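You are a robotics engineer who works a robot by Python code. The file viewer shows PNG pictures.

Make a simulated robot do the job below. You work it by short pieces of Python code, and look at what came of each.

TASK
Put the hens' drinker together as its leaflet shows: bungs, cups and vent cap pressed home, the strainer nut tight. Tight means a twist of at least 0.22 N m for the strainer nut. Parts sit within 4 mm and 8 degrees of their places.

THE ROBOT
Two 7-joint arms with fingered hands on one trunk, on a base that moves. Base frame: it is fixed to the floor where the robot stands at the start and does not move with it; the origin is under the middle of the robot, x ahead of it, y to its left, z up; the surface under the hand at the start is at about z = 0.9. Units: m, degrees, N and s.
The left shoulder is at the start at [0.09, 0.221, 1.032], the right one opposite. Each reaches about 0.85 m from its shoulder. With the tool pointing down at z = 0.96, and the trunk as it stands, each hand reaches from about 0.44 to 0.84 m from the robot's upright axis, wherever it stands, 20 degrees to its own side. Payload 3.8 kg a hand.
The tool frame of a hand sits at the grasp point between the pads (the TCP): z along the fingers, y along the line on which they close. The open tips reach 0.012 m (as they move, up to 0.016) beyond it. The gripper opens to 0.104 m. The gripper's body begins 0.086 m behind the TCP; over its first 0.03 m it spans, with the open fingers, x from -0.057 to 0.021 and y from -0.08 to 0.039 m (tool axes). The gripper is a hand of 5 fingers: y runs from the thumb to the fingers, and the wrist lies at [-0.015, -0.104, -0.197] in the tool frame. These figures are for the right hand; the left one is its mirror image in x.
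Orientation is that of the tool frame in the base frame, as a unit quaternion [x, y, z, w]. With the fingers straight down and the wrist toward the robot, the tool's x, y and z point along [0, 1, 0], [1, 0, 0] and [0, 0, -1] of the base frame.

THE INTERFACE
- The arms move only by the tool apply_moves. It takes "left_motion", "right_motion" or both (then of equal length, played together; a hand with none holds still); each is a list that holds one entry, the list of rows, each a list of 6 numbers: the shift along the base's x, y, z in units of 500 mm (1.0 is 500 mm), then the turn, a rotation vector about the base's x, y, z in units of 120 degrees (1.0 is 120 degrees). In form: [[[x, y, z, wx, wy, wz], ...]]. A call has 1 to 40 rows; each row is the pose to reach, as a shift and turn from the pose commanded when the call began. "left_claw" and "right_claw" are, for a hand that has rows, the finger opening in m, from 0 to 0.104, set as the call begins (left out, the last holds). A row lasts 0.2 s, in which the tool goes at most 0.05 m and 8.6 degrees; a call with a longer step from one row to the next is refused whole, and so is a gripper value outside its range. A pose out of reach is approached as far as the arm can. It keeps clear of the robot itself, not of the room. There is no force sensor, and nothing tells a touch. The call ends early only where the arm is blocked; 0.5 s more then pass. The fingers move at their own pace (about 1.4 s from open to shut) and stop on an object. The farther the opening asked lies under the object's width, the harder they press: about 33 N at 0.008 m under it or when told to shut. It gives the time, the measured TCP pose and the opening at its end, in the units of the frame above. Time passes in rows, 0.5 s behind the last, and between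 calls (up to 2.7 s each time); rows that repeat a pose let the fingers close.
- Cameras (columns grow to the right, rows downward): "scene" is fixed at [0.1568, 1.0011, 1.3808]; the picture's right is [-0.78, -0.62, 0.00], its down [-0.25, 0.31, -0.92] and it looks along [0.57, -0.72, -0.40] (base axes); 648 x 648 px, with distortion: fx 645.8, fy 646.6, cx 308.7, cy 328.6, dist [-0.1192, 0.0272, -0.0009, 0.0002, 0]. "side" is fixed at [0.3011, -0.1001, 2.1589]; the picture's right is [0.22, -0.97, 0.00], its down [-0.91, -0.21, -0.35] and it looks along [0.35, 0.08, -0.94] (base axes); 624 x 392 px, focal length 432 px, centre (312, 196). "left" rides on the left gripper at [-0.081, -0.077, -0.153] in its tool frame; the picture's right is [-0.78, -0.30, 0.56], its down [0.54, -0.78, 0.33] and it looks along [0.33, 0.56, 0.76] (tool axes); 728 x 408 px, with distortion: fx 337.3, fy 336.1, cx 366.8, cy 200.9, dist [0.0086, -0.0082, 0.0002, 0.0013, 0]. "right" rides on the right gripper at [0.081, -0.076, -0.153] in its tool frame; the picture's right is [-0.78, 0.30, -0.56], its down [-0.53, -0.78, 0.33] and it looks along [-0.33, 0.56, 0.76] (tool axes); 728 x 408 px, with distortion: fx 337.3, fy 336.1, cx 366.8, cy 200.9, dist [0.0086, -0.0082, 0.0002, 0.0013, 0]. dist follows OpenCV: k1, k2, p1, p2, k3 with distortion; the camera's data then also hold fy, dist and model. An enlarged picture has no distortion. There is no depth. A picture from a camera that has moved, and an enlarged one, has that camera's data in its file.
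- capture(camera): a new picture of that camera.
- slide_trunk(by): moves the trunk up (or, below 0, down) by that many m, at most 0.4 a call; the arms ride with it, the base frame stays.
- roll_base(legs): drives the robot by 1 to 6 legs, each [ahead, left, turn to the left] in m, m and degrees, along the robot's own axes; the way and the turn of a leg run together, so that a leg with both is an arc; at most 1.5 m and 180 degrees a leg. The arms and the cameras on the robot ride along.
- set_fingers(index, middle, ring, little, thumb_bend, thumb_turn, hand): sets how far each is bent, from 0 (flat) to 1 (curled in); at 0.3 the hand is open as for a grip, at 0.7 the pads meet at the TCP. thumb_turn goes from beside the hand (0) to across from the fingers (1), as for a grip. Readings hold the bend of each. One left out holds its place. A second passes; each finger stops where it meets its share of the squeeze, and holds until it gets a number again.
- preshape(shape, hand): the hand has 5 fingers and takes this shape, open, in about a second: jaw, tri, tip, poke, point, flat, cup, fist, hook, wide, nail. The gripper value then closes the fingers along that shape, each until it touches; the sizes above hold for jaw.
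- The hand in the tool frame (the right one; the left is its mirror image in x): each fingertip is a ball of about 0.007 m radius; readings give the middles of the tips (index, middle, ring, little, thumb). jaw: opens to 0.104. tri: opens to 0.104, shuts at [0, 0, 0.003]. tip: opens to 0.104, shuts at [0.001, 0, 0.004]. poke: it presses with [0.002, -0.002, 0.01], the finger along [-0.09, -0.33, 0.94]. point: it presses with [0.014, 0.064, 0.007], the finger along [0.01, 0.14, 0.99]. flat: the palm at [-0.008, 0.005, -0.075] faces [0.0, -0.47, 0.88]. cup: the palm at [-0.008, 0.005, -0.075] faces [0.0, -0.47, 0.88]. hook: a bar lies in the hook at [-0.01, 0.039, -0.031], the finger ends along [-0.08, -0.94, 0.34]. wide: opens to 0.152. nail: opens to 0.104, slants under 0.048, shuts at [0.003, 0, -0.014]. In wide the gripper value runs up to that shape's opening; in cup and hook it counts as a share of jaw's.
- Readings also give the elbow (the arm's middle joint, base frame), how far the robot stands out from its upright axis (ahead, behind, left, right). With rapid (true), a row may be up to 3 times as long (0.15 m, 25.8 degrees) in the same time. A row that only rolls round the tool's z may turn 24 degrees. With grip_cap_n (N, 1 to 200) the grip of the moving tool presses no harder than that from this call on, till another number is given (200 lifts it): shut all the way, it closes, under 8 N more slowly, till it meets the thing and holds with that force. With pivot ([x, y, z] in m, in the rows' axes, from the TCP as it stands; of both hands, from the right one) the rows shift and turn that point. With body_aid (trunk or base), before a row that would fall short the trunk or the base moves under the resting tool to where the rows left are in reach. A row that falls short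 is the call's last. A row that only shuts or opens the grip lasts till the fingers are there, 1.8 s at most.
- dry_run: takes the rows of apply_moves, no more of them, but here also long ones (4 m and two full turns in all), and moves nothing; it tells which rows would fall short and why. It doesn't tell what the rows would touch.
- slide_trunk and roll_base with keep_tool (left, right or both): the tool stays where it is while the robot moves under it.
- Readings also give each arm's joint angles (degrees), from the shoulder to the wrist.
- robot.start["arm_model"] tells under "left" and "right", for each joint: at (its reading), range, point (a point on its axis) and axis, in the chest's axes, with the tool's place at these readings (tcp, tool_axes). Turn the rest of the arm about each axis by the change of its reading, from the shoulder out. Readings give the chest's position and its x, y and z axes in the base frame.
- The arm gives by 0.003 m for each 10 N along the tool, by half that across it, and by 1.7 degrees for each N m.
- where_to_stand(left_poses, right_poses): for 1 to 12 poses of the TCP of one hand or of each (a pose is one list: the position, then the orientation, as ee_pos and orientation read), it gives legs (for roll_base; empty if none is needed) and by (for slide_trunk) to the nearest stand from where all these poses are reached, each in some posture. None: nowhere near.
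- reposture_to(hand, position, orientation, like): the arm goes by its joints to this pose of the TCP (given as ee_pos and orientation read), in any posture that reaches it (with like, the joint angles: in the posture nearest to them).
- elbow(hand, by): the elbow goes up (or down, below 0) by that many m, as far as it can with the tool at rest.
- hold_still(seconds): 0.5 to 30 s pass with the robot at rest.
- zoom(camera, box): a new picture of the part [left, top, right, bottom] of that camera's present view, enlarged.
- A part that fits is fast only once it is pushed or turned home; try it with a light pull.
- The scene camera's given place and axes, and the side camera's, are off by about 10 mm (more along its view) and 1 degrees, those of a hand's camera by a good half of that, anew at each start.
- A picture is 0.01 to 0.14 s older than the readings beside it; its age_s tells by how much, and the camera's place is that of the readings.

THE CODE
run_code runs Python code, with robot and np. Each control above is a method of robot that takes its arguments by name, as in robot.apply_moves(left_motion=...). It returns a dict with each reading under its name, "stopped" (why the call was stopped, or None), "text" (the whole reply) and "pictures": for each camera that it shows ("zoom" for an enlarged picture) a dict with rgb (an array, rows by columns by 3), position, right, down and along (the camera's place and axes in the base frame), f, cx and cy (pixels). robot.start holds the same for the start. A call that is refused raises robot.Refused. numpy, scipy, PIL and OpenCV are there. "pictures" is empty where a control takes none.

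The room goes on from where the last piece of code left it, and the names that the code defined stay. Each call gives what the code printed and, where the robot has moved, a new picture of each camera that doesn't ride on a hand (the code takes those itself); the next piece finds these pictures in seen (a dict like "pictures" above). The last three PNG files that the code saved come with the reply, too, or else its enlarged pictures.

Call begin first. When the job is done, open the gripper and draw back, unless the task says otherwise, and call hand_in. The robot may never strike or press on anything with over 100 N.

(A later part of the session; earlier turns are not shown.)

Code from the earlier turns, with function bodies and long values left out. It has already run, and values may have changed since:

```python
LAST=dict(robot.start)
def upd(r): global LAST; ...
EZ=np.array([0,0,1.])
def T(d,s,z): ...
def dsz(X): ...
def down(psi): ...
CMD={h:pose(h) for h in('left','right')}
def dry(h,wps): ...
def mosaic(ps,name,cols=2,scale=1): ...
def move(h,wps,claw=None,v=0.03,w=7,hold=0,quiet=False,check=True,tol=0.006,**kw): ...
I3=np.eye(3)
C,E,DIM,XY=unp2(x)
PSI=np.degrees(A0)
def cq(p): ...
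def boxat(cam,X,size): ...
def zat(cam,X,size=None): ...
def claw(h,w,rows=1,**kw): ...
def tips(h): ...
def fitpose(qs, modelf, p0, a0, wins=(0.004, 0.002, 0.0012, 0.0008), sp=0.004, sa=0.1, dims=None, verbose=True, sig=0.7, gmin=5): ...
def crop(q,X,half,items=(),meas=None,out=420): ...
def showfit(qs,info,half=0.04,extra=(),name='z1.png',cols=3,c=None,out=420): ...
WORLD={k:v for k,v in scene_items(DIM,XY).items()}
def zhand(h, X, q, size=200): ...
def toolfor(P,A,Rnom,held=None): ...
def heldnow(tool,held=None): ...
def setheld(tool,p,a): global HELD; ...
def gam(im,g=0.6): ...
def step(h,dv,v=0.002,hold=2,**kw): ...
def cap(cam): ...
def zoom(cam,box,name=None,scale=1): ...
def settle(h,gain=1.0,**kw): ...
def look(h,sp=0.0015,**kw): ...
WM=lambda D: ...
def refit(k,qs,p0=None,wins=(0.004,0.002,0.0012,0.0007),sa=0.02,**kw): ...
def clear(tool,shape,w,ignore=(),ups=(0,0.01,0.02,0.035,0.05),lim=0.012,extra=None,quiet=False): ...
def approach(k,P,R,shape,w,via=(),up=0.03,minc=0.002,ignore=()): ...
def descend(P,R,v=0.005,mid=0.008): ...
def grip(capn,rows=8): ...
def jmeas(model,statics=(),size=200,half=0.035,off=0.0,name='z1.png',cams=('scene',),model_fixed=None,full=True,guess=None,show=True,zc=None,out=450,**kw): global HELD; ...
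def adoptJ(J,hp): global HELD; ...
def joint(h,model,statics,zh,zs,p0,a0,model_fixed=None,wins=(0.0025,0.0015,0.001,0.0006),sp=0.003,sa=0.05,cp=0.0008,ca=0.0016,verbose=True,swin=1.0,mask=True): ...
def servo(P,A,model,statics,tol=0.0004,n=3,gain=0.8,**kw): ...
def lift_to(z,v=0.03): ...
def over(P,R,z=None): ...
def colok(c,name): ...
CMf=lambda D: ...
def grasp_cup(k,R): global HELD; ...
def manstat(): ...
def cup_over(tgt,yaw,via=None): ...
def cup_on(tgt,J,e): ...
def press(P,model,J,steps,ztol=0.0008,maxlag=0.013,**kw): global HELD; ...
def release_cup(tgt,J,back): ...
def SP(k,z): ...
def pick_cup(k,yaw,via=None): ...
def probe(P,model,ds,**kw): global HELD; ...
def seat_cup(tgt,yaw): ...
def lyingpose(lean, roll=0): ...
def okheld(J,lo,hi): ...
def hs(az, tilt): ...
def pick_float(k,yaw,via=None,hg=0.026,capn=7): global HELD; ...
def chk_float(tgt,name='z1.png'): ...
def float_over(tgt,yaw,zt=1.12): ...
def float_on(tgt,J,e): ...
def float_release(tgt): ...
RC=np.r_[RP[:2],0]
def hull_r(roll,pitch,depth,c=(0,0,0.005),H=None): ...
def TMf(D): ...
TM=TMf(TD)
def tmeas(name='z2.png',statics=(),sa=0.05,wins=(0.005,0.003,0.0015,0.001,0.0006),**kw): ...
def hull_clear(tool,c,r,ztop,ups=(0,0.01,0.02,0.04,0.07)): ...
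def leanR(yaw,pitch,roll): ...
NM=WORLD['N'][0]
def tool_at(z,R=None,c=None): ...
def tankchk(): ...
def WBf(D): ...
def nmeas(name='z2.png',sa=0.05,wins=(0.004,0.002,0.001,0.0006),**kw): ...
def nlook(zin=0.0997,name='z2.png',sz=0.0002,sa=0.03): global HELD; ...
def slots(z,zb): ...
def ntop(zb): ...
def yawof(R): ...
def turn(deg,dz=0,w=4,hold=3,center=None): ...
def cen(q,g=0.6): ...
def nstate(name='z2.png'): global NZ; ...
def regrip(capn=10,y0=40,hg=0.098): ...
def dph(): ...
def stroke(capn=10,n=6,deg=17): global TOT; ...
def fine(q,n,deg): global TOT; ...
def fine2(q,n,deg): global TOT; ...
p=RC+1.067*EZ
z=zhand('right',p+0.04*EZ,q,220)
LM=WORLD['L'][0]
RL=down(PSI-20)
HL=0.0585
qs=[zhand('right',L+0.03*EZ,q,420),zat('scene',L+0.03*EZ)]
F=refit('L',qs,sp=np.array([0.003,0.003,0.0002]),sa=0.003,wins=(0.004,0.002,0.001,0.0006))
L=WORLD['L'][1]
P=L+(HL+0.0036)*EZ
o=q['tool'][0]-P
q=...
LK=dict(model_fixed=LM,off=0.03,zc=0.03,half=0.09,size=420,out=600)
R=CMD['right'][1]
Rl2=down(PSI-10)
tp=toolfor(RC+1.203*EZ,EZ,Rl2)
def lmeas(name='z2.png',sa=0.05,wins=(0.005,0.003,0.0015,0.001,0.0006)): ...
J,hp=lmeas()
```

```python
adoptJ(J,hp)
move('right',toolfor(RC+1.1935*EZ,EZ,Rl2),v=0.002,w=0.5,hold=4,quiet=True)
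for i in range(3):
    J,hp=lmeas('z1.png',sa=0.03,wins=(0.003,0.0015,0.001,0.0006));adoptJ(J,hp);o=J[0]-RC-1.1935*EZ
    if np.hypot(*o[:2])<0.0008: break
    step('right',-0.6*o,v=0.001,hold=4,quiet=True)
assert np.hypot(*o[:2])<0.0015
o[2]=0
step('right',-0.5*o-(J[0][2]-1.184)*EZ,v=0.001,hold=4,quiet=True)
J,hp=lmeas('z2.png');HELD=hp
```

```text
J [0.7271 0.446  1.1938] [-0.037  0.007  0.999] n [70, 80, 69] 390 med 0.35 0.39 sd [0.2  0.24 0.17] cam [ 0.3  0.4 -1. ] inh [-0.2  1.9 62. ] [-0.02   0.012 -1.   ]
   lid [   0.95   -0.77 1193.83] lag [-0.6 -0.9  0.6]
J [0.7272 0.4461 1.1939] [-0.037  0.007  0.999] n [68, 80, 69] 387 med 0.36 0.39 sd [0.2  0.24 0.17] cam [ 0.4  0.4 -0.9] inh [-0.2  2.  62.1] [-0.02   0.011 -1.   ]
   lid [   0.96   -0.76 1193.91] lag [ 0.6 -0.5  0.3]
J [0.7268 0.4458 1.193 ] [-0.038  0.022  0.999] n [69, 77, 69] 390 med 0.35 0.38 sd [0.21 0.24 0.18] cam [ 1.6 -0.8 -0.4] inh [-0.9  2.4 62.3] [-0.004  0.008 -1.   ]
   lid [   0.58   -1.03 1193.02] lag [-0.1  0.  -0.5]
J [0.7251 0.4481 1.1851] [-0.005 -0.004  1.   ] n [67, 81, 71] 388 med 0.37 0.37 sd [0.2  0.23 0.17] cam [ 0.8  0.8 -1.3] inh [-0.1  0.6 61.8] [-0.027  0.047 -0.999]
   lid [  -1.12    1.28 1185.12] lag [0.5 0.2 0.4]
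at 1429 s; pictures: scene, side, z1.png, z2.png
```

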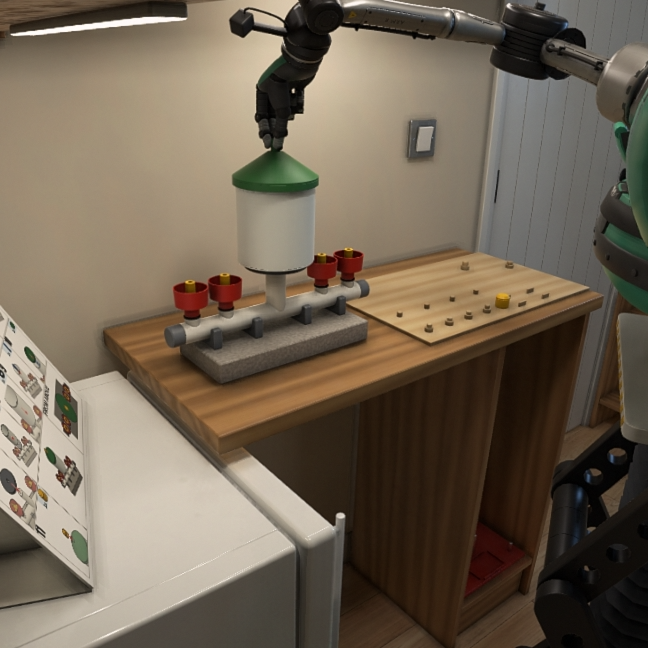

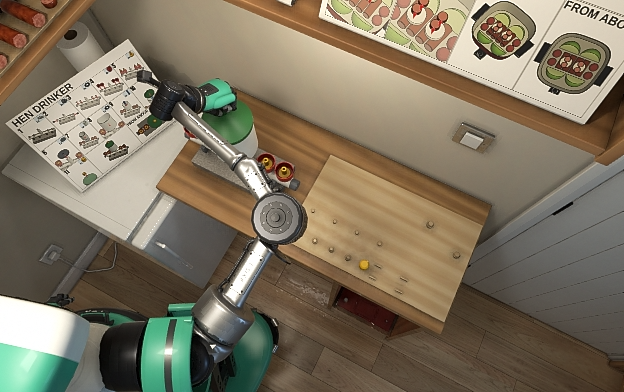

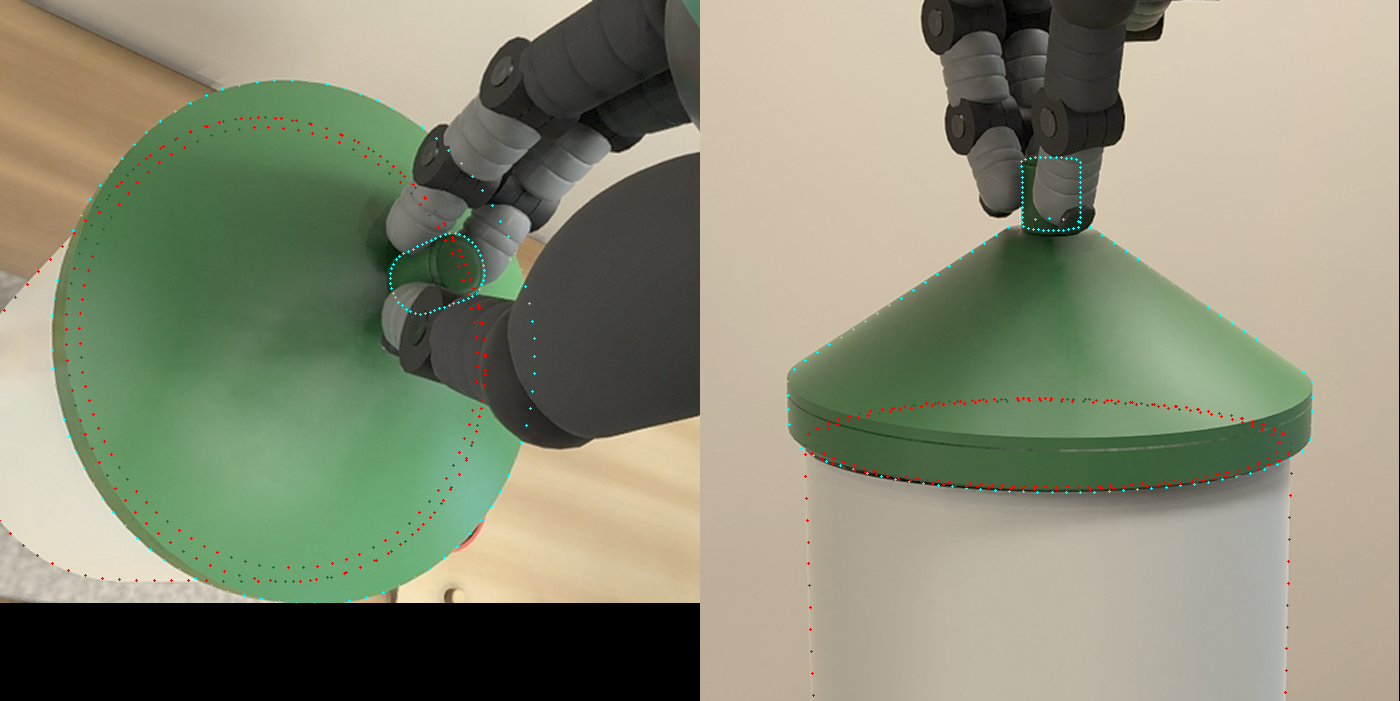

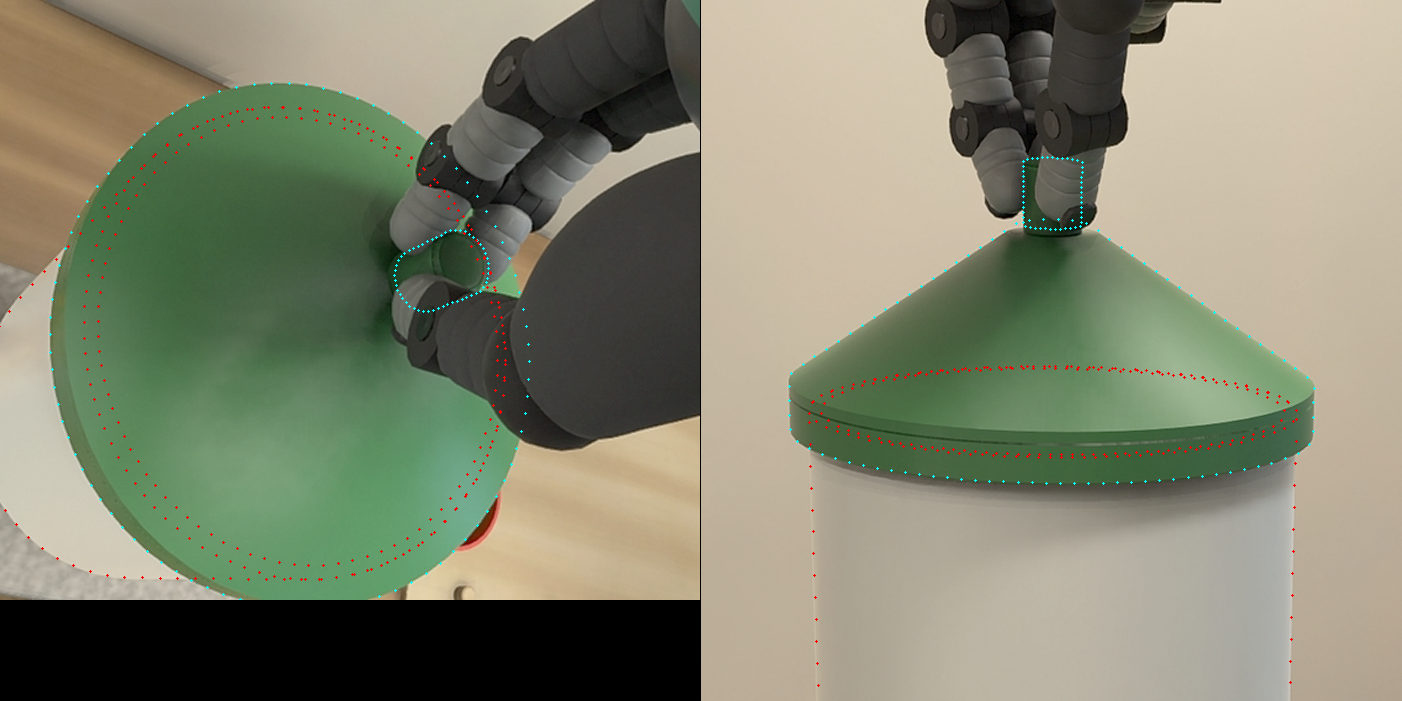

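```python
o=J[0]-RC;o[2]=0
step('right',-0.7*o-0.004*EZ,v=0.001,hold=4,quiet=True);J,hp=lmeas();HELD=hp
for i in range(3):
    if J[2]['tool'][0][2]-CMD['right'][0][2]>0.003: break
    o=J[0]-RC;o[2]=0
    step('right',-0.4*o-0.003*EZ,v=0.001,hold=4,quiet=True,tol=0.012);J,hp=lmeas();HELD=hp
```

```text
J [0.7249 0.4475 1.1807] [ 0.002 -0.011  1.   ] n [69, 82, 65] 404 med 0.34 0.34 sd [0.2  0.23 0.16] cam [ 2.   1.  -1.3] inh [ 0.6  0.3 61.8] [-0.032  0.054 -0.998]
   lid [  -1.31    0.67 1180.73] lag [-0.3 -0.3  0.1]
J [0.7254 0.4476 1.1799] [-0.  0.  1.] n [63, 79, 68] 406 med 0.32 0.33 sd [0.2  0.23 0.17] cam [ 1.5  0.1 -0.1] inh [ 0.1  0.5 61.7] [-0.019  0.052 -0.998]
   lid [  -0.81    0.83 1179.88] lag [-0.5  0.6  2.1]
J [0.7254 0.4476 1.1799] [ 0.003 -0.001  1.   ] n [66, 78, 64] 409 med 0.32 0.34 sd [0.2  0.23 0.17] cam [ 1.1 -0.2 -0.6] inh [ 0.1  0.3 61.2] [-0.017  0.058 -0.998]
   lid [  -0.78    0.8  1179.92] lag [-0.8  0.7  4.7]
at 1434 s; pictures: scene, side, z2.png
```

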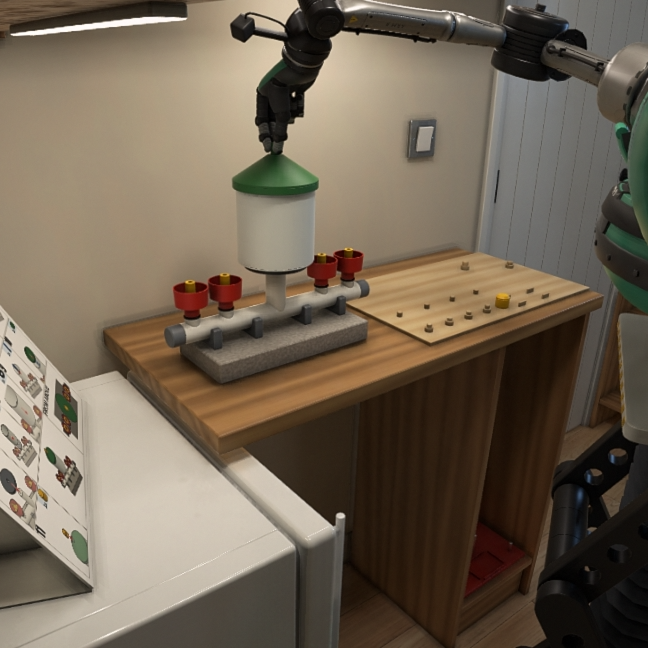

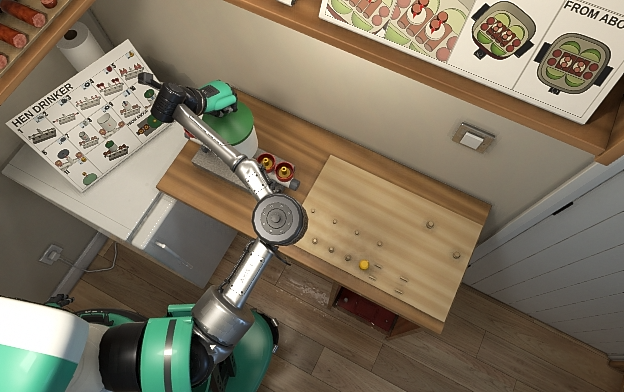

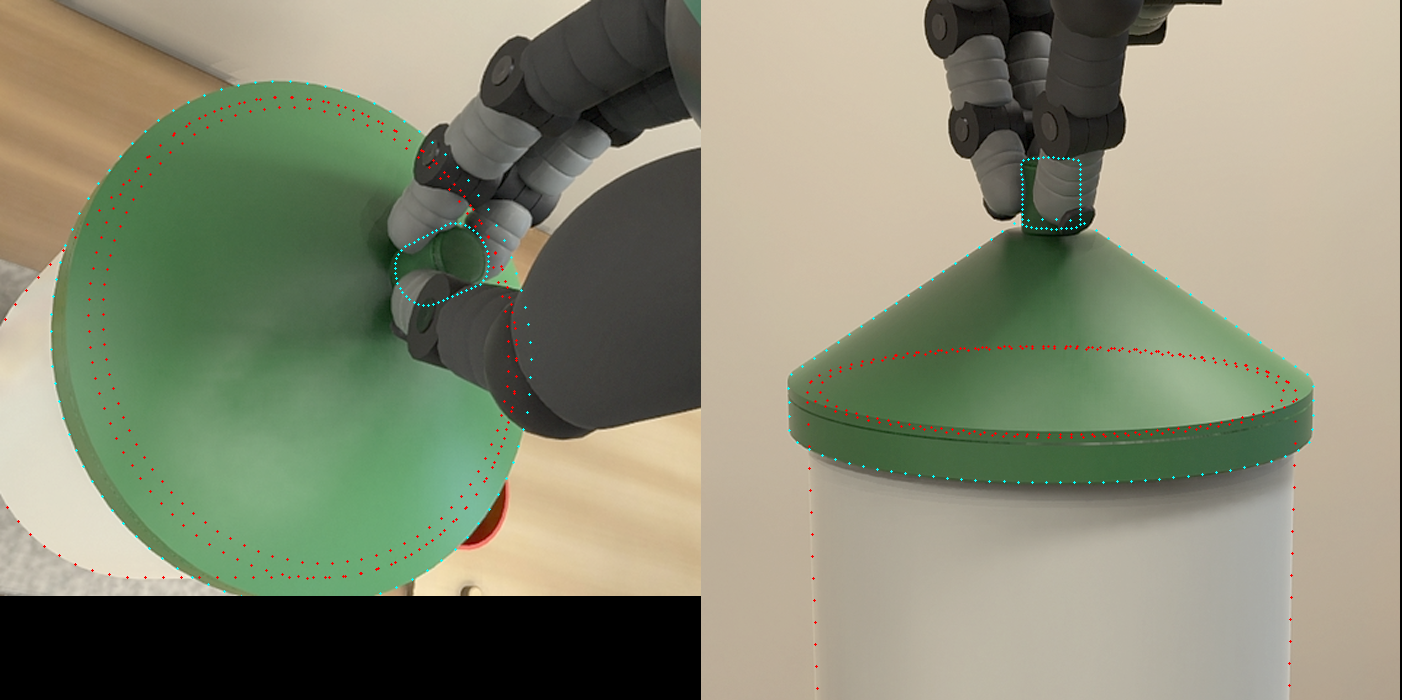

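```python
step('right',0.0072*EZ,v=0.0012,hold=4,quiet=True,tol=0.012);J,hp=lmeas('z1.png');HELD=hp
if J[0][2]>1.181:
    print('loose lid')
    for i in range(2):
        o=J[0]-RC;o[2]=0
        if np.linalg.norm(o)<0.0005: break
        step('right',-0.8*o,v=0.001,hold=4,quiet=True);J,hp=lmeas();HELD=hp
    step('right',-(J[0][2]-1.1799+0.002)*EZ,v=0.001,hold=4,quiet=True,tol=0.012);J,hp=lmeas();HELD=hp
```

```text
J [0.7254 0.448  1.1811] [ 0.02  -0.012  1.   ] n [74, 85, 68] 409 med 0.34 0.4 sd [0.2  0.22 0.16] cam [ 1.8  0.4 -0.6] inh [ 0.9 -0.4 62. ] [-0.027  0.072 -0.997]
   lid [  -0.78    1.22 1181.13] lag [ 0.   0.4 -0.5]
loose lid
J [0.7252 0.4486 1.1823] [ 0.02  -0.031  0.999] n [71, 82, 71] 407 med 0.39 0.35 sd [0.2  0.23 0.17] cam [ 0.8 -0.7  0.2] inh [ 2.8 -1.2 61.6] [-0.048  0.077 -0.996]
   lid [  -1.03    1.81 1182.27] lag [-0.5  0.   0.4]
J [0.7258 0.4463 1.1818] [ 0.022 -0.014  1.   ] n [66, 81, 68] 396 med 0.33 0.42 sd [0.2  0.23 0.17] cam [ 2.4  0.9 -0.5] inh [ 0.7 -1.1 62. ] [-0.031  0.074 -0.997]
   lid [  -0.44   -0.51 1181.8 ] lag [-0.3  1.2  0.2]
J [0.7271 0.4449 1.1799] [-0.002  0.002  1.   ] n [71, 81, 66] 409 med 0.3 0.37 sd [0.2  0.23 0.17] cam [-0.1  1.1 -0.3] inh [ 0.1  0.1 61.8] [-0.018  0.049 -0.999]
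   lid [   0.87   -1.93 1179.87] lag [-0.1  0.6  2. ]
at 1441 s; pictures: scene, side, z1.png, z2.png
```

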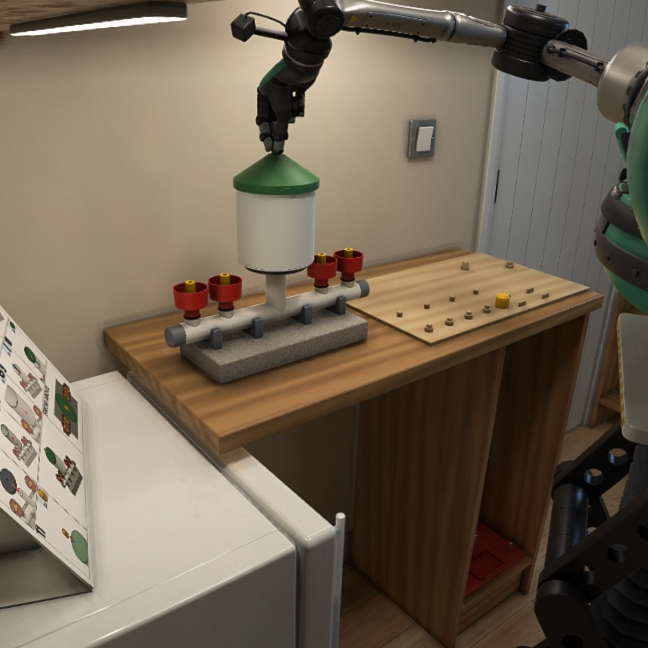

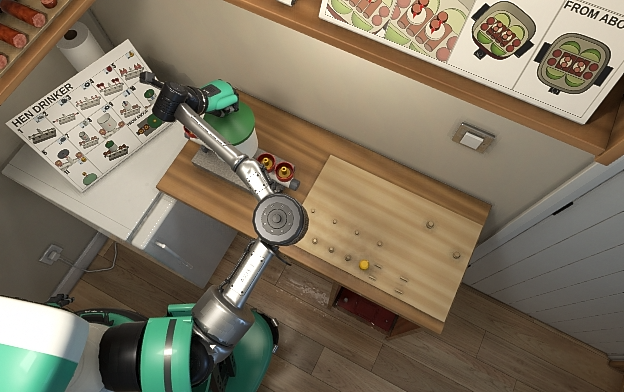

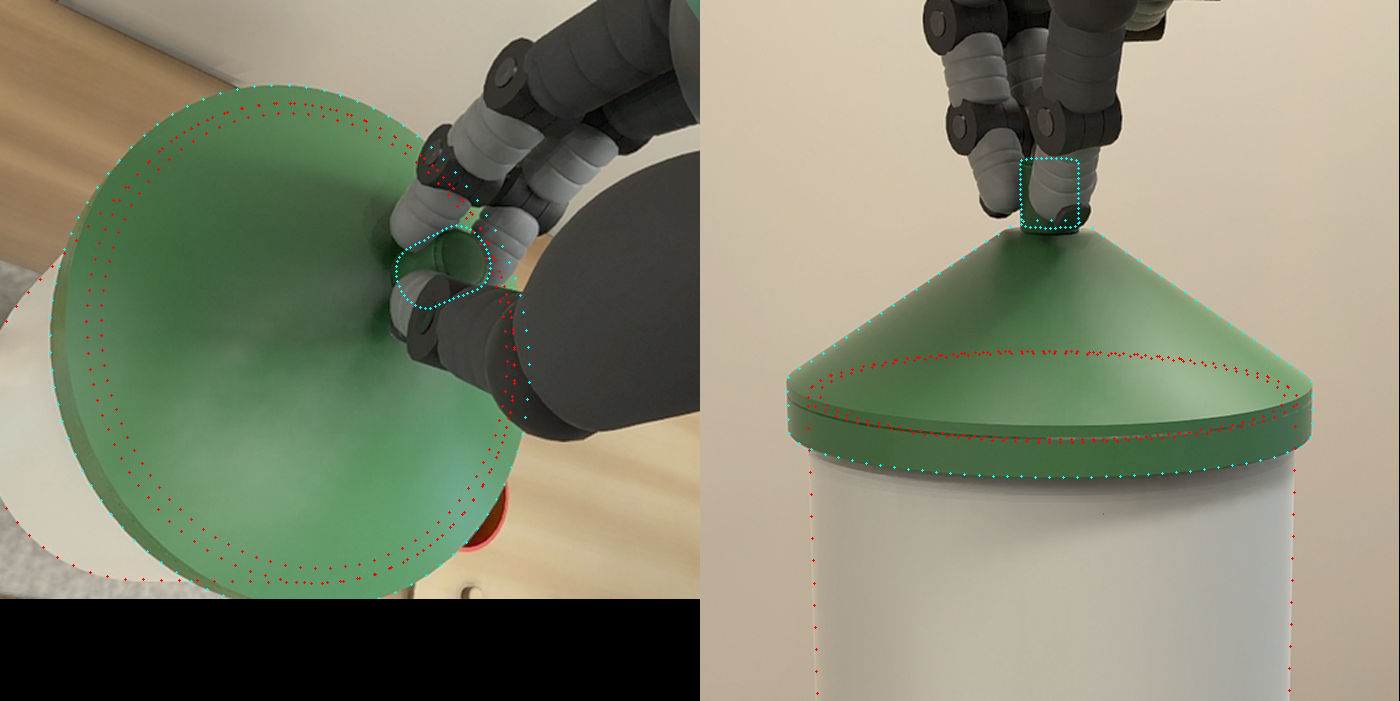

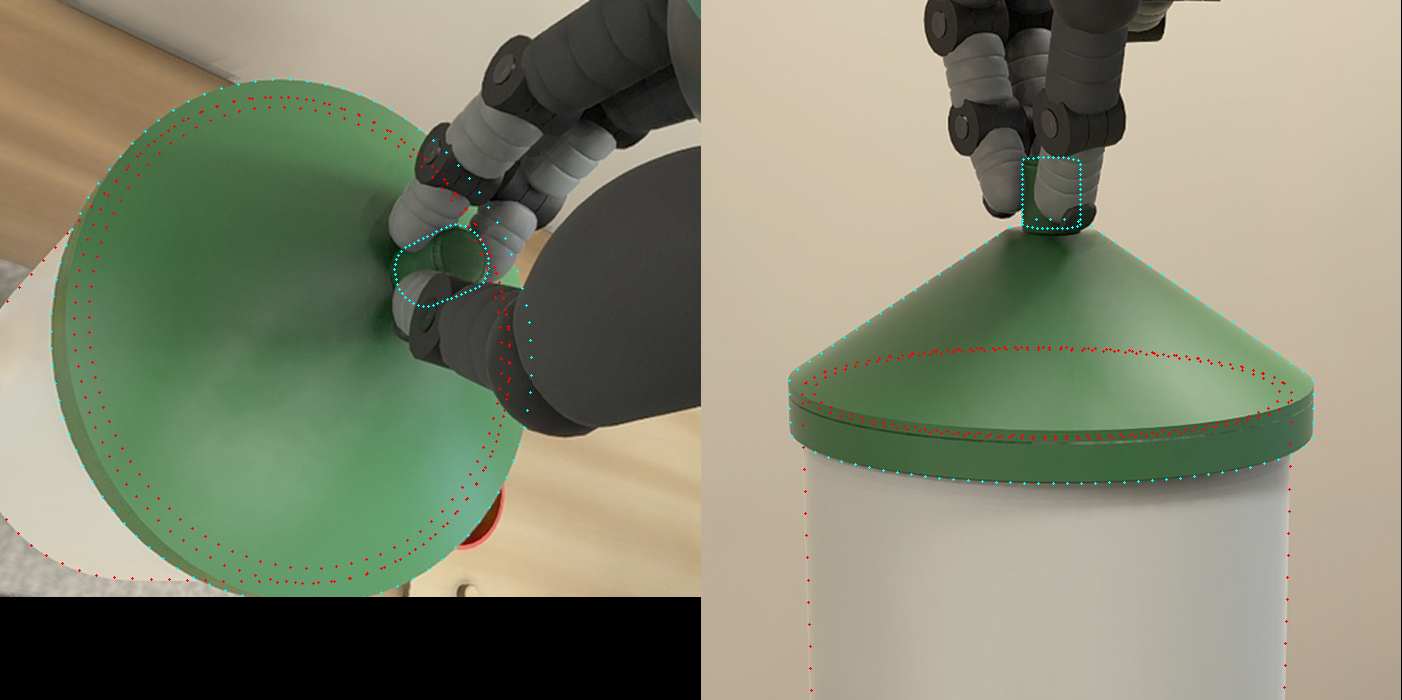

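```python
o=J[0]-RC;o[2]=0
step('right',-0.8*o+0.0012*EZ,v=0.0008,hold=4,quiet=True,tol=0.012);J,hp=lmeas();HELD=hp
for i in range(3):
    o=J[0]-RC;o[2]=0
    if np.linalg.norm(o)<0.0008: break
    step('right',-0.7*o,v=0.0008,hold=4,quiet=True,tol=0.012);J,hp=lmeas();HELD=hp
claw('right',0.028,rows=5)
step('right',0.04*EZ,v=0.005,hold=3,quiet=True)
WORLD.pop('N',None);WORLD['T']=(TM[:1],WORLD['T'][1],I3)
q=look('right');p=J[0]
qs=[zhand('right',p+0.03*EZ,q,400),zat('scene',p+0.02*EZ,130)]
F=fitpose(qs,LM,p,EZ,sa=0.03,wins=(0.003,0.002,0.001,0.0006));showfit(qs,F[2],0.09,out=600,c=p+0.02*EZ,name='z1.png');print(dsz(F[0]-RC)*1000)
WORLD['L']=(LM,F[0],I3)
```

```text
J [0.7262 0.4474 1.1799] [-0.003  0.002  1.   ] n [67, 81, 68] 399 med 0.34 0.35 sd [0.2  0.22 0.17] cam [ 0.6 -0.5 -0.8] inh [ 1.1  0.3 61.9] [-0.02   0.049 -0.999]
   lid [   0.04    0.57 1179.9 ] lag [-0.7  0.7  0.8]
cam n 242 med 0.4 tool dsz [0.7232 0.4475 1.2816] vs cmd mm [-0.3 -0.   0.8] deg [-0.04  0.07 -0.04]
fit dsz [0.7266 0.4464 1.1798] axis [0.0013 0.0041 1.    ] n [73, 95] med 0.45 sd mm [0.09 0.11 0.11] deg [0.1 0.1] {}
[   0.3924   -0.3938 1179.8451]
at 1447 s; pictures: scene, side, z2.png, z1.png
```

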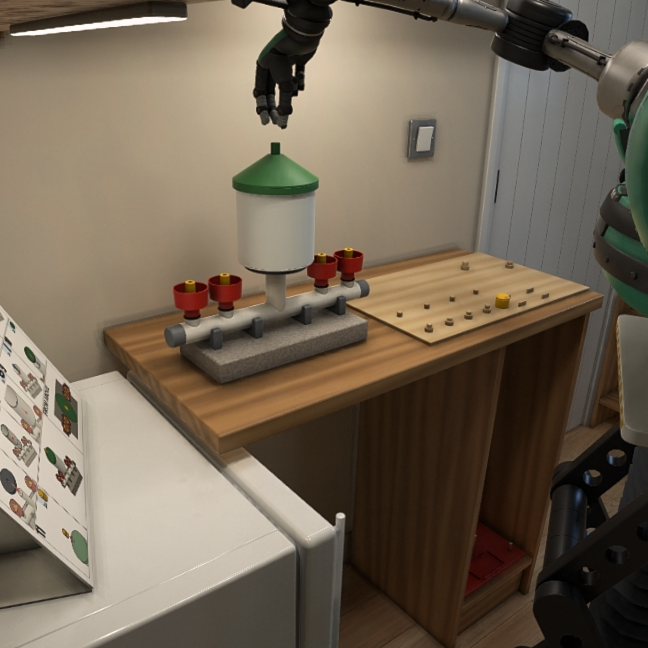

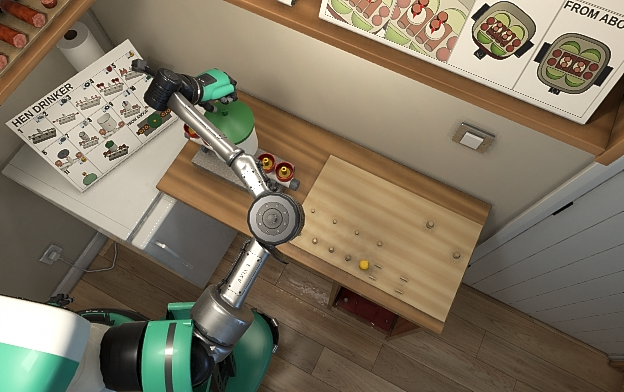

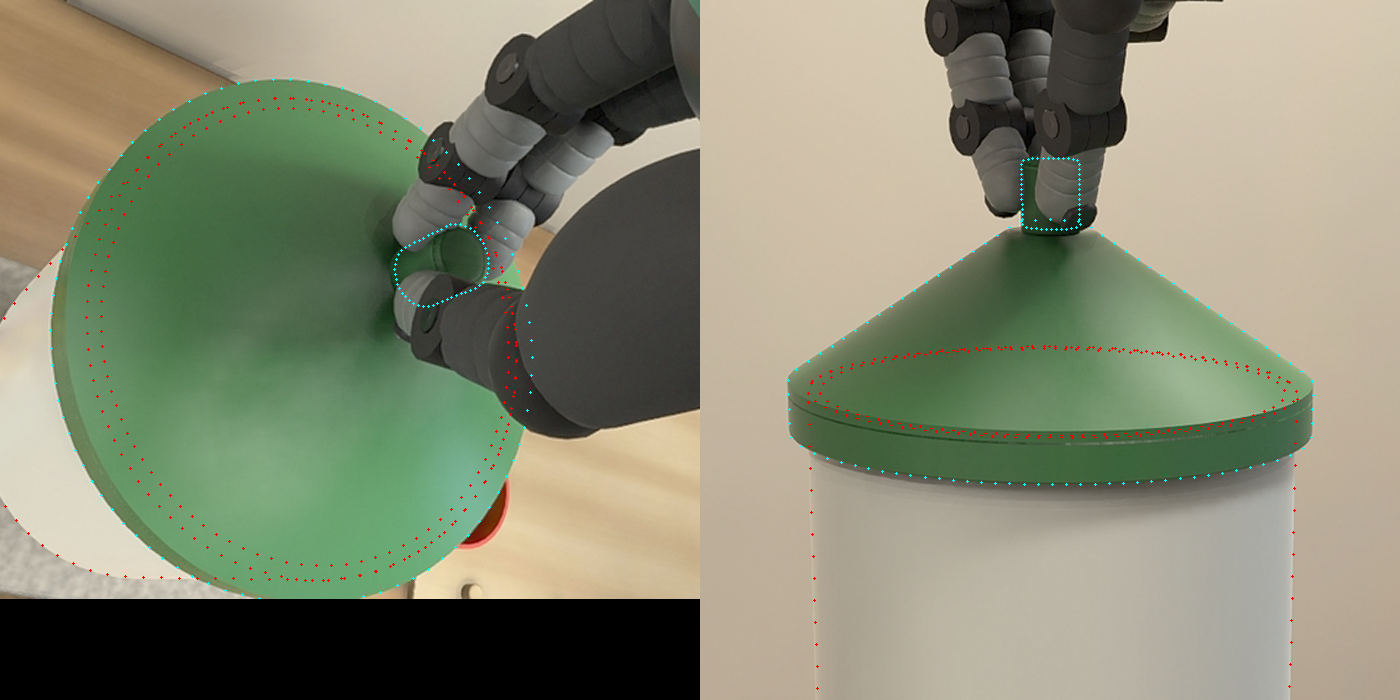

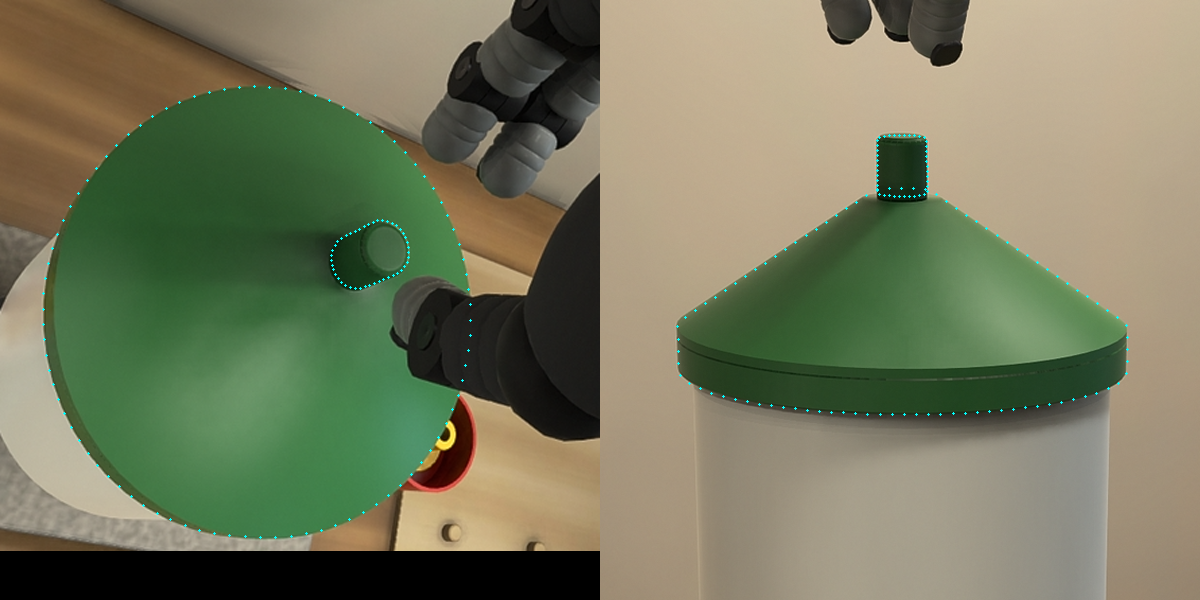

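```python
VM=WORLD['V'][0];V=WORLD['V'][1];RV=down(PSI-10);HV=0.0125
P=V+(HV+0.0036)*EZ
q=approach('V',P,RV,'tri',0.044,via=[lift_to(1.29),(T(0.68,0.24,1.29),RV),over(P,RV,1.08)],up=0.03)
qs=[zhand('right',V+0.012*EZ,q,160),zat('scene',V+0.012*EZ)]
F=refit('V',qs,sp=np.array([0.002,0.002,0.0002]),sa=0.003,wins=(0.002,0.001,0.0006));showfit(qs,F[2],0.035,out=500,c=V+0.012*EZ,name='z1.png')
V=WORLD['V'][1];P=V+(HV+0.0036)*EZ
q=descend(P,RV,mid=0.008)
o=q['tool'][0]-P
if np.linalg.norm(o)>0.0011:
    step('right',-0.7*o,v=0.001,hold=3,quiet=True);q=look('right',verbose=False);print('off',(dsz(q['tool'][0]-P)*1000).round(1))
grip(10,rows=8);WORLD.pop('V');setheld(q['tool'],V,EZ)
step('right',0.02*EZ,v=0.003,hold=4,quiet=True)
VK=dict(model_fixed=VM,off=0.012,zc=0.012,half=0.04,size=200,out=500)
J,hp=jmeas(VM,sa=0.08,name='z2.png',wins=(0.004,0.002,0.001,0.0006),**VK);adoptJ(J,hp);print(LAST['right_gripper_width'])
```

```text
clear {}
cam n 40 med 0.19 tool dsz [ 0.6127 -0.0277  0.9563] vs cmd mm [-1.   0.8  1.1] deg [ 0.33 -0.19  0.05]
fit dsz [ 0.6137 -0.0288  0.909 ] axis [ 0.0004 -0.0002  1.    ] n [84, 82] med 0.5 sd mm [0.07 0.1  0.1 ] deg [0.2 0.2] {}
V moved [-0.  -0.3 -0.1]
cam n 40 med 0.24 tool dsz [ 0.6129 -0.0295  0.9329] vs cmd mm [-0.8 -0.7 -0.2] deg [-0.17  0.12  0.08]
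cam n 43 med 0.28 tool dsz [ 0.6143 -0.0292  0.9251] vs cmd mm [ 0.6 -0.3  0. ] deg [-0.11  0.16 -0.  ]
at grasp, off mm [ 0.6 -0.3  0. ]
width 0.0207 [[8.3, 14.3, 4.1], [-9.3, 12.1, 3.2], [-0.3, -21.1, 3.2]]
in hand mm [ 0.3 -0.6 16.1] [-0.002 -0.002 -1.   ]
J [ 0.613  -0.0298  0.9291] [ 0.003 -0.006  1.   ] n [60, 48, 67] 0 med 0.47 None sd [0.52 1.27 0.47] cam [ 0.6  0.5 -1.1] inh [ 0.4 -2.  15.4] [-0.007 -0.    -1.   ]
0.0207
at 1463 s; pictures: scene, side, z1.png, z2.png
```

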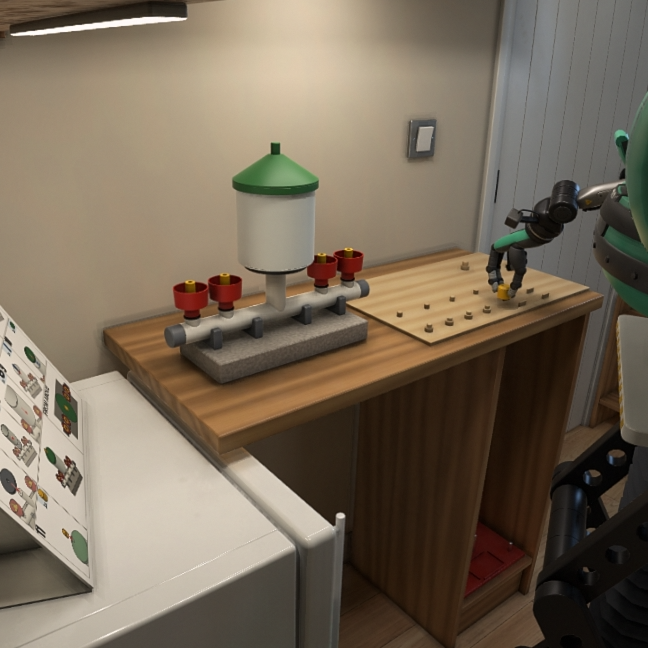

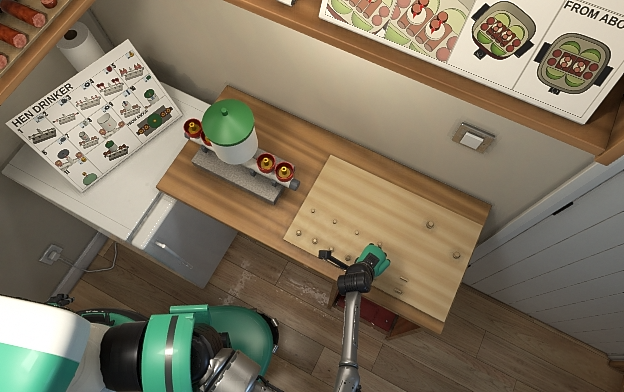

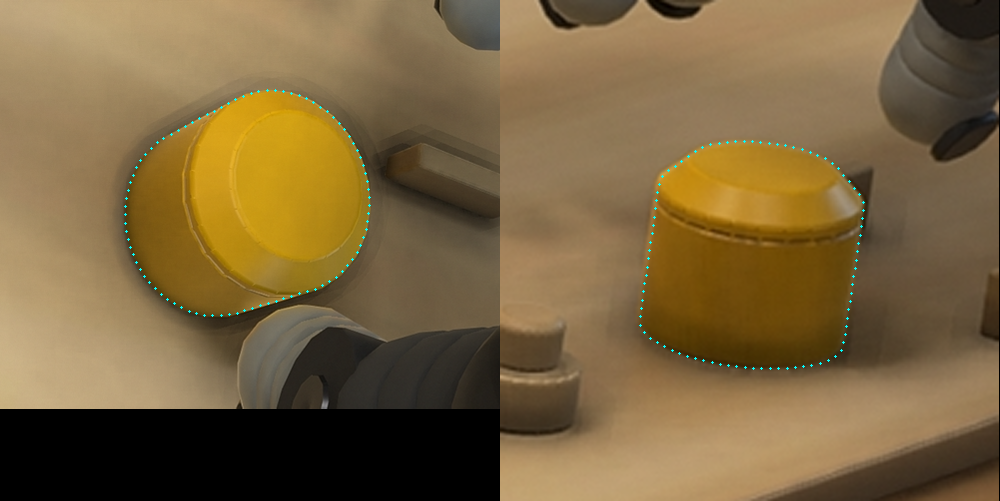

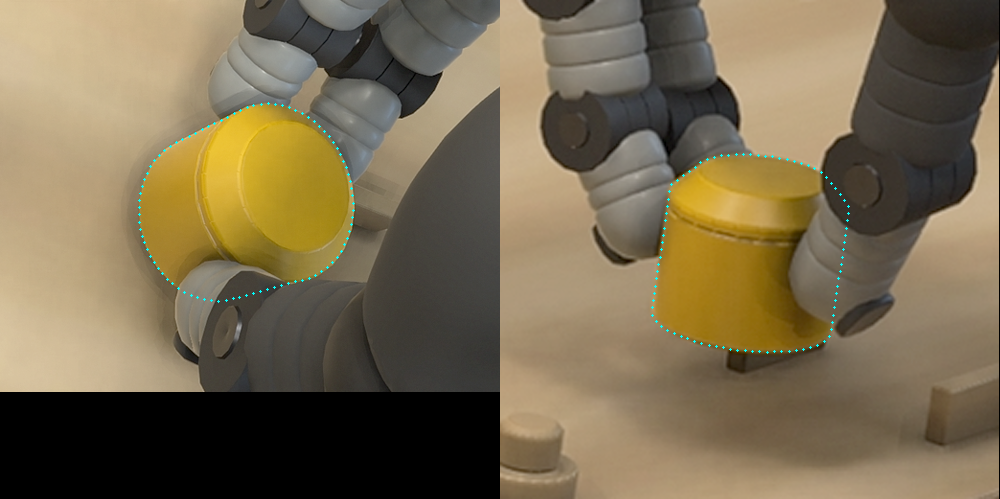

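```python
KN=np.r_[WORLD['L'][1][:2],0];ZK=WORLD['L'][1][2]+0.0675
R=CMD['right'][1];tp=toolfor(KN+(ZK+0.005)*EZ,EZ,down(PSI-5))
move('right',[(T(0.66,0.0,1.0),R),(T(0.70,0.14,1.16),R),(T(0.72,0.27,1.285),R),(tp[0]+0.02*EZ,tp[1])],v=0.016,w=3,hold=1)
assert LAST['right_gripper_width']>0.015
move('right',tp,v=0.003,hold=4,quiet=True)
VST=[k for k in manstat() if k not in('R','D')]
J,e=servo(KN+(ZK+0.003)*EZ,EZ,VM,VST,sa=0.04,name='z2.png',tol=0.0005,n=4,gain=0.6,wins=(0.004,0.002,0.001,0.0006),**VK)
```

```text
right dsz [0.728  0.4467 1.2898] err mm [-0.3  0.9  2.1] deg [ 0.02 -0.26 -0.33] w 0.0201 q [116.2, 41.2, -100.3, 83.5, -107.9, 89.8, -105.5]
J [0.728  0.4493 1.253 ] [-0.002  0.001  1.   ] n [64, 40, 53] 334 med 0.54 0.37 sd [0.26 0.28 0.14] cam [ 0.2 -0.5 -0.1] inh [ 0.9 -1.8 14.9] [-0.001  0.001 -1.   ]
   offset mm [1.43 2.84 2.66] tilt 0.2
J [0.7273 0.447  1.2505] [-0.001  0.002  1.   ] n [65, 41, 52] 324 med 0.56 0.38 sd [0.28 0.3  0.16] cam [ 0.9  1.1 -1.2] inh [ 0.8 -1.7 15.2] [-0.001  0.001 -1.   ]
   offset mm [0.74 0.6  0.11] tilt 0.1
J [0.7268 0.4462 1.2501] [-0.002  0.003  1.   ] n [65, 41, 50] 334 med 0.64 0.37 sd [0.26 0.28 0.14] cam [ 1.5  0.2 -1. ] inh [ 0.8 -1.7 15.2] [-0.     0.001 -1.   ]
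   offset mm [ 0.2  -0.19 -0.2 ] tilt 0.2
at 1478 s; pictures: scene, side, z2.png
```

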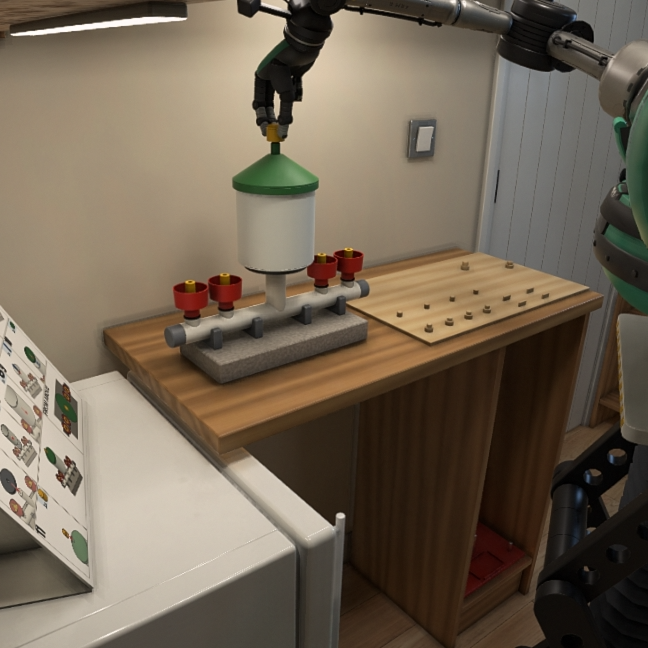

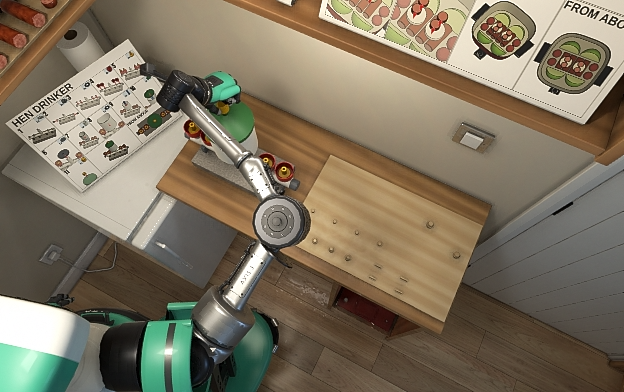

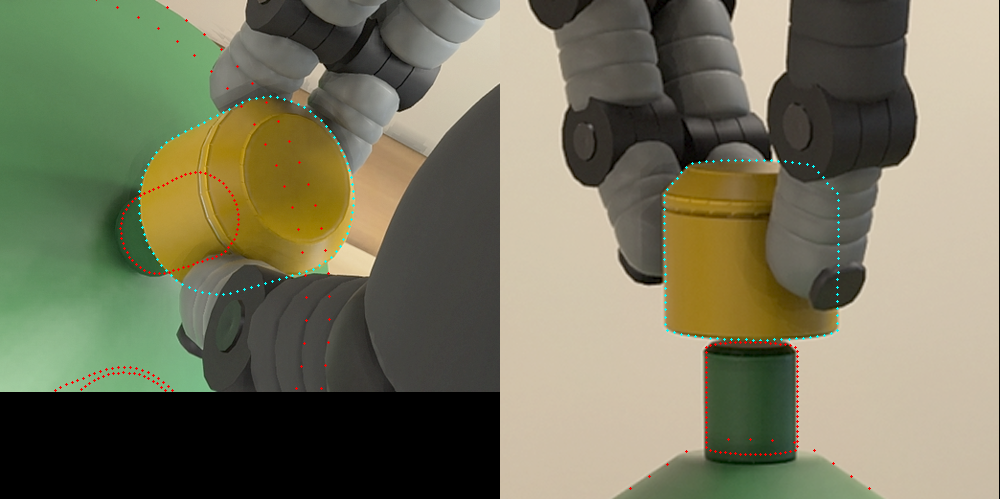

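```python
def vprobe(dv,name='z2.png'):
    global HELD
    step('right',dv,v=0.0012,hold=3,tol=0.025,quiet=True)
    J,hp=jmeas(VM,VST,sa=0.05,name=name,wins=(0.005,0.003,0.0015,0.001,0.0006),verbose=False,**VK);HELD=hp
    o=dsz(J[0]-KN-ZK*EZ)*1000;lag=dsz(J[2]['tool'][0]-CMD['right'][0])*1000
    print('cap rel. knob top',o.round(2),'axis',dsz(J[1]).round(3),'lag',lag.round(1),'inh',(hp['p']*1000).round(1),'w',LAST['right_gripper_width']);return J,o,lag
J,o,lag=vprobe(-0.008*EZ,'z1.png')
if o[2]<-3.5 and lag[2]<2:
    J,o,lag=vprobe(-0.009*EZ)
    if lag[2]<2: J,o,lag=vprobe(-0.004*EZ)
```

```text
cap rel. knob top [-0.4   2.19 -5.26] axis [ 0.085 -0.023  0.996] lag [-0.  -0.1 -0.1] inh [ 3.2 -2.5 15.2] w 0.0156
cap rel. knob top [ -1.42   2.37 -13.51] axis [ 0.087 -0.011  0.996] lag [-1.1 -0.   0.6] inh [ 3.3 -2.5 15.1] w 0.0142
cap rel. knob top [ -1.59   2.52 -16.53] axis [ 0.068 -0.006  0.998] lag [-1.2  0.7  1.4] inh [ 2.7 -2.6 14.9] w 0.0146
at 1484 s; pictures: scene, side, z1.png, z2.png
```

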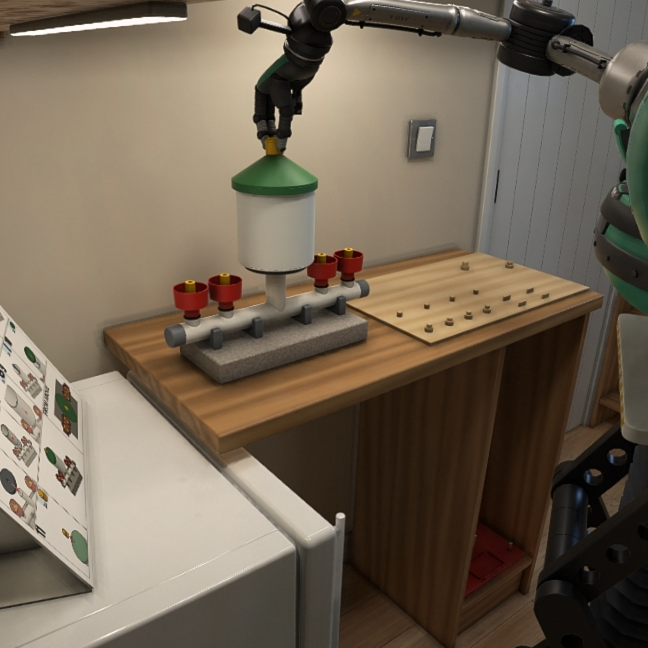

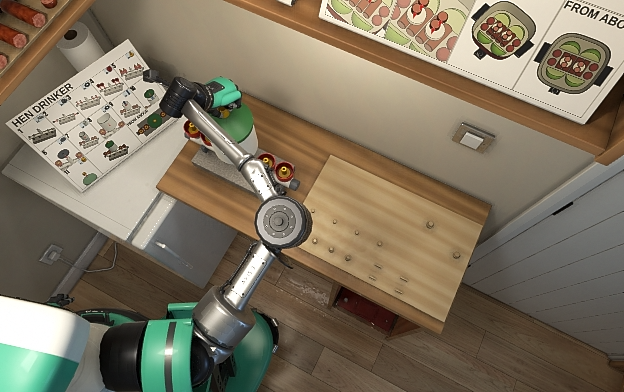

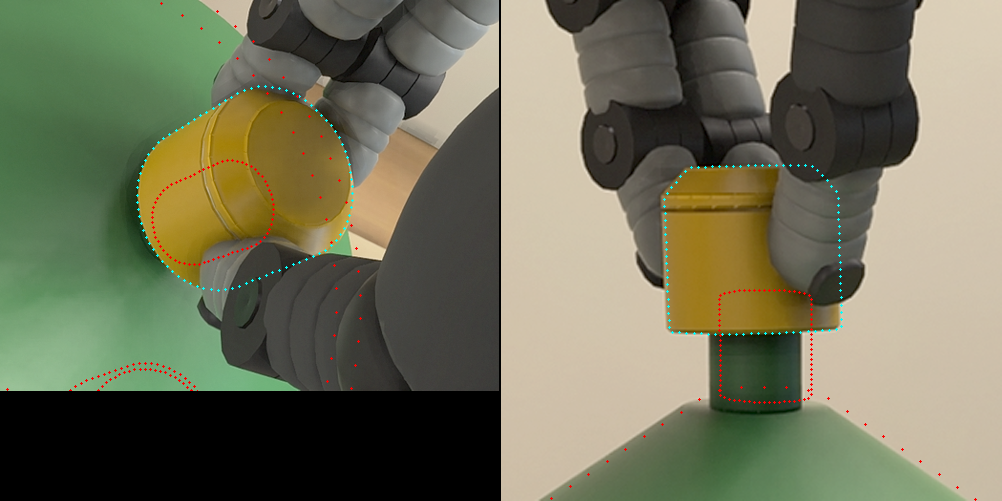

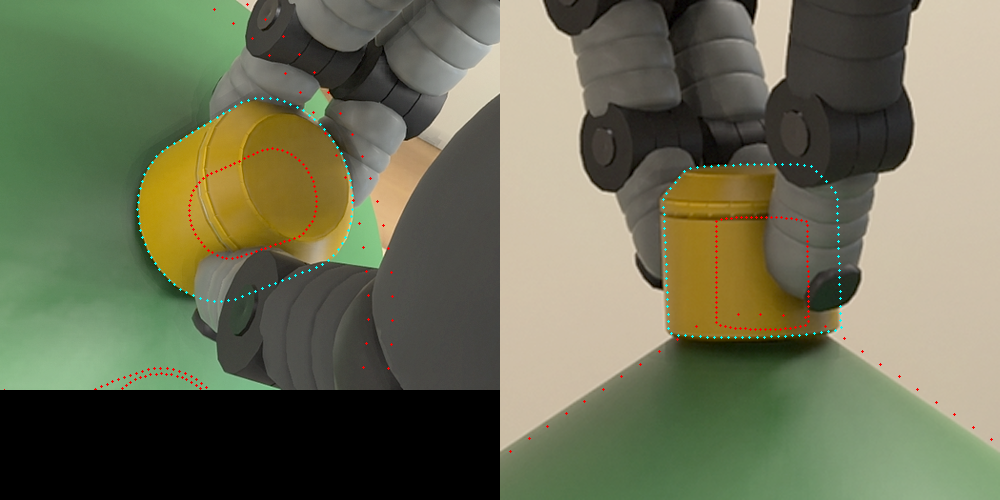

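```python
print((tips('right')[[0,1,4]]*1000).round(1).tolist())
step('right',0.001*EZ,v=0.001,hold=1,quiet=True,tol=0.01)
claw('right',0.044,rows=5);step('right',0.03*EZ,v=0.005,hold=3,quiet=True)
def capchk(name='z1.png'):
    Lw=WORLD.pop('L');q=look('right',verbose=False);p=Lw[1]
    qs=[zhand('right',p+0.03*EZ,q,400),zat('scene',p+0.02*EZ,130)]
    FL=fitpose(qs,LM[:1],p,EZ,sa=0.03,wins=(0.004,0.002,0.001,0.0006),verbose=False);WORLD['L']=(LM[:1],FL[0],I3)
    pv=FL[0]+0.0505*EZ;qv=[zhand('right',pv+0.012*EZ,q,160),zat('scene',pv+0.012*EZ)]
    FV=fitpose(qv,VM,pv,EZ,sa=0.03,wins=(0.003,0.002,0.001,0.0006),verbose=False)
    print('lid',(dsz(FL[0]-RC)*1000).round(2),dsz(FL[1]).round(3),'cap rel. lid',(dsz(FV[0]-FL[0])*1000).round(2),dsz(FV[1]).round(3))
    mosaic([gam(crop(z,pv+0.008*EZ,0.03,[],None,600),0.7) for z in qv],name)
    return q,FL,FV
q,FL,FV=capchk()
```

```text
[[8.9, 11.7, 3.9], [-8.9, 9.9, 2.9], [-0.3, -17.2, 2.7]]
lid [  -0.48    1.51 1180.04] [ 0.004 -0.002  1.   ] cap rel. lid [-0.05  0.55 50.59] [-0.002  0.008  1.   ]
at 1489 s; pictures: scene, side, z1.png
```

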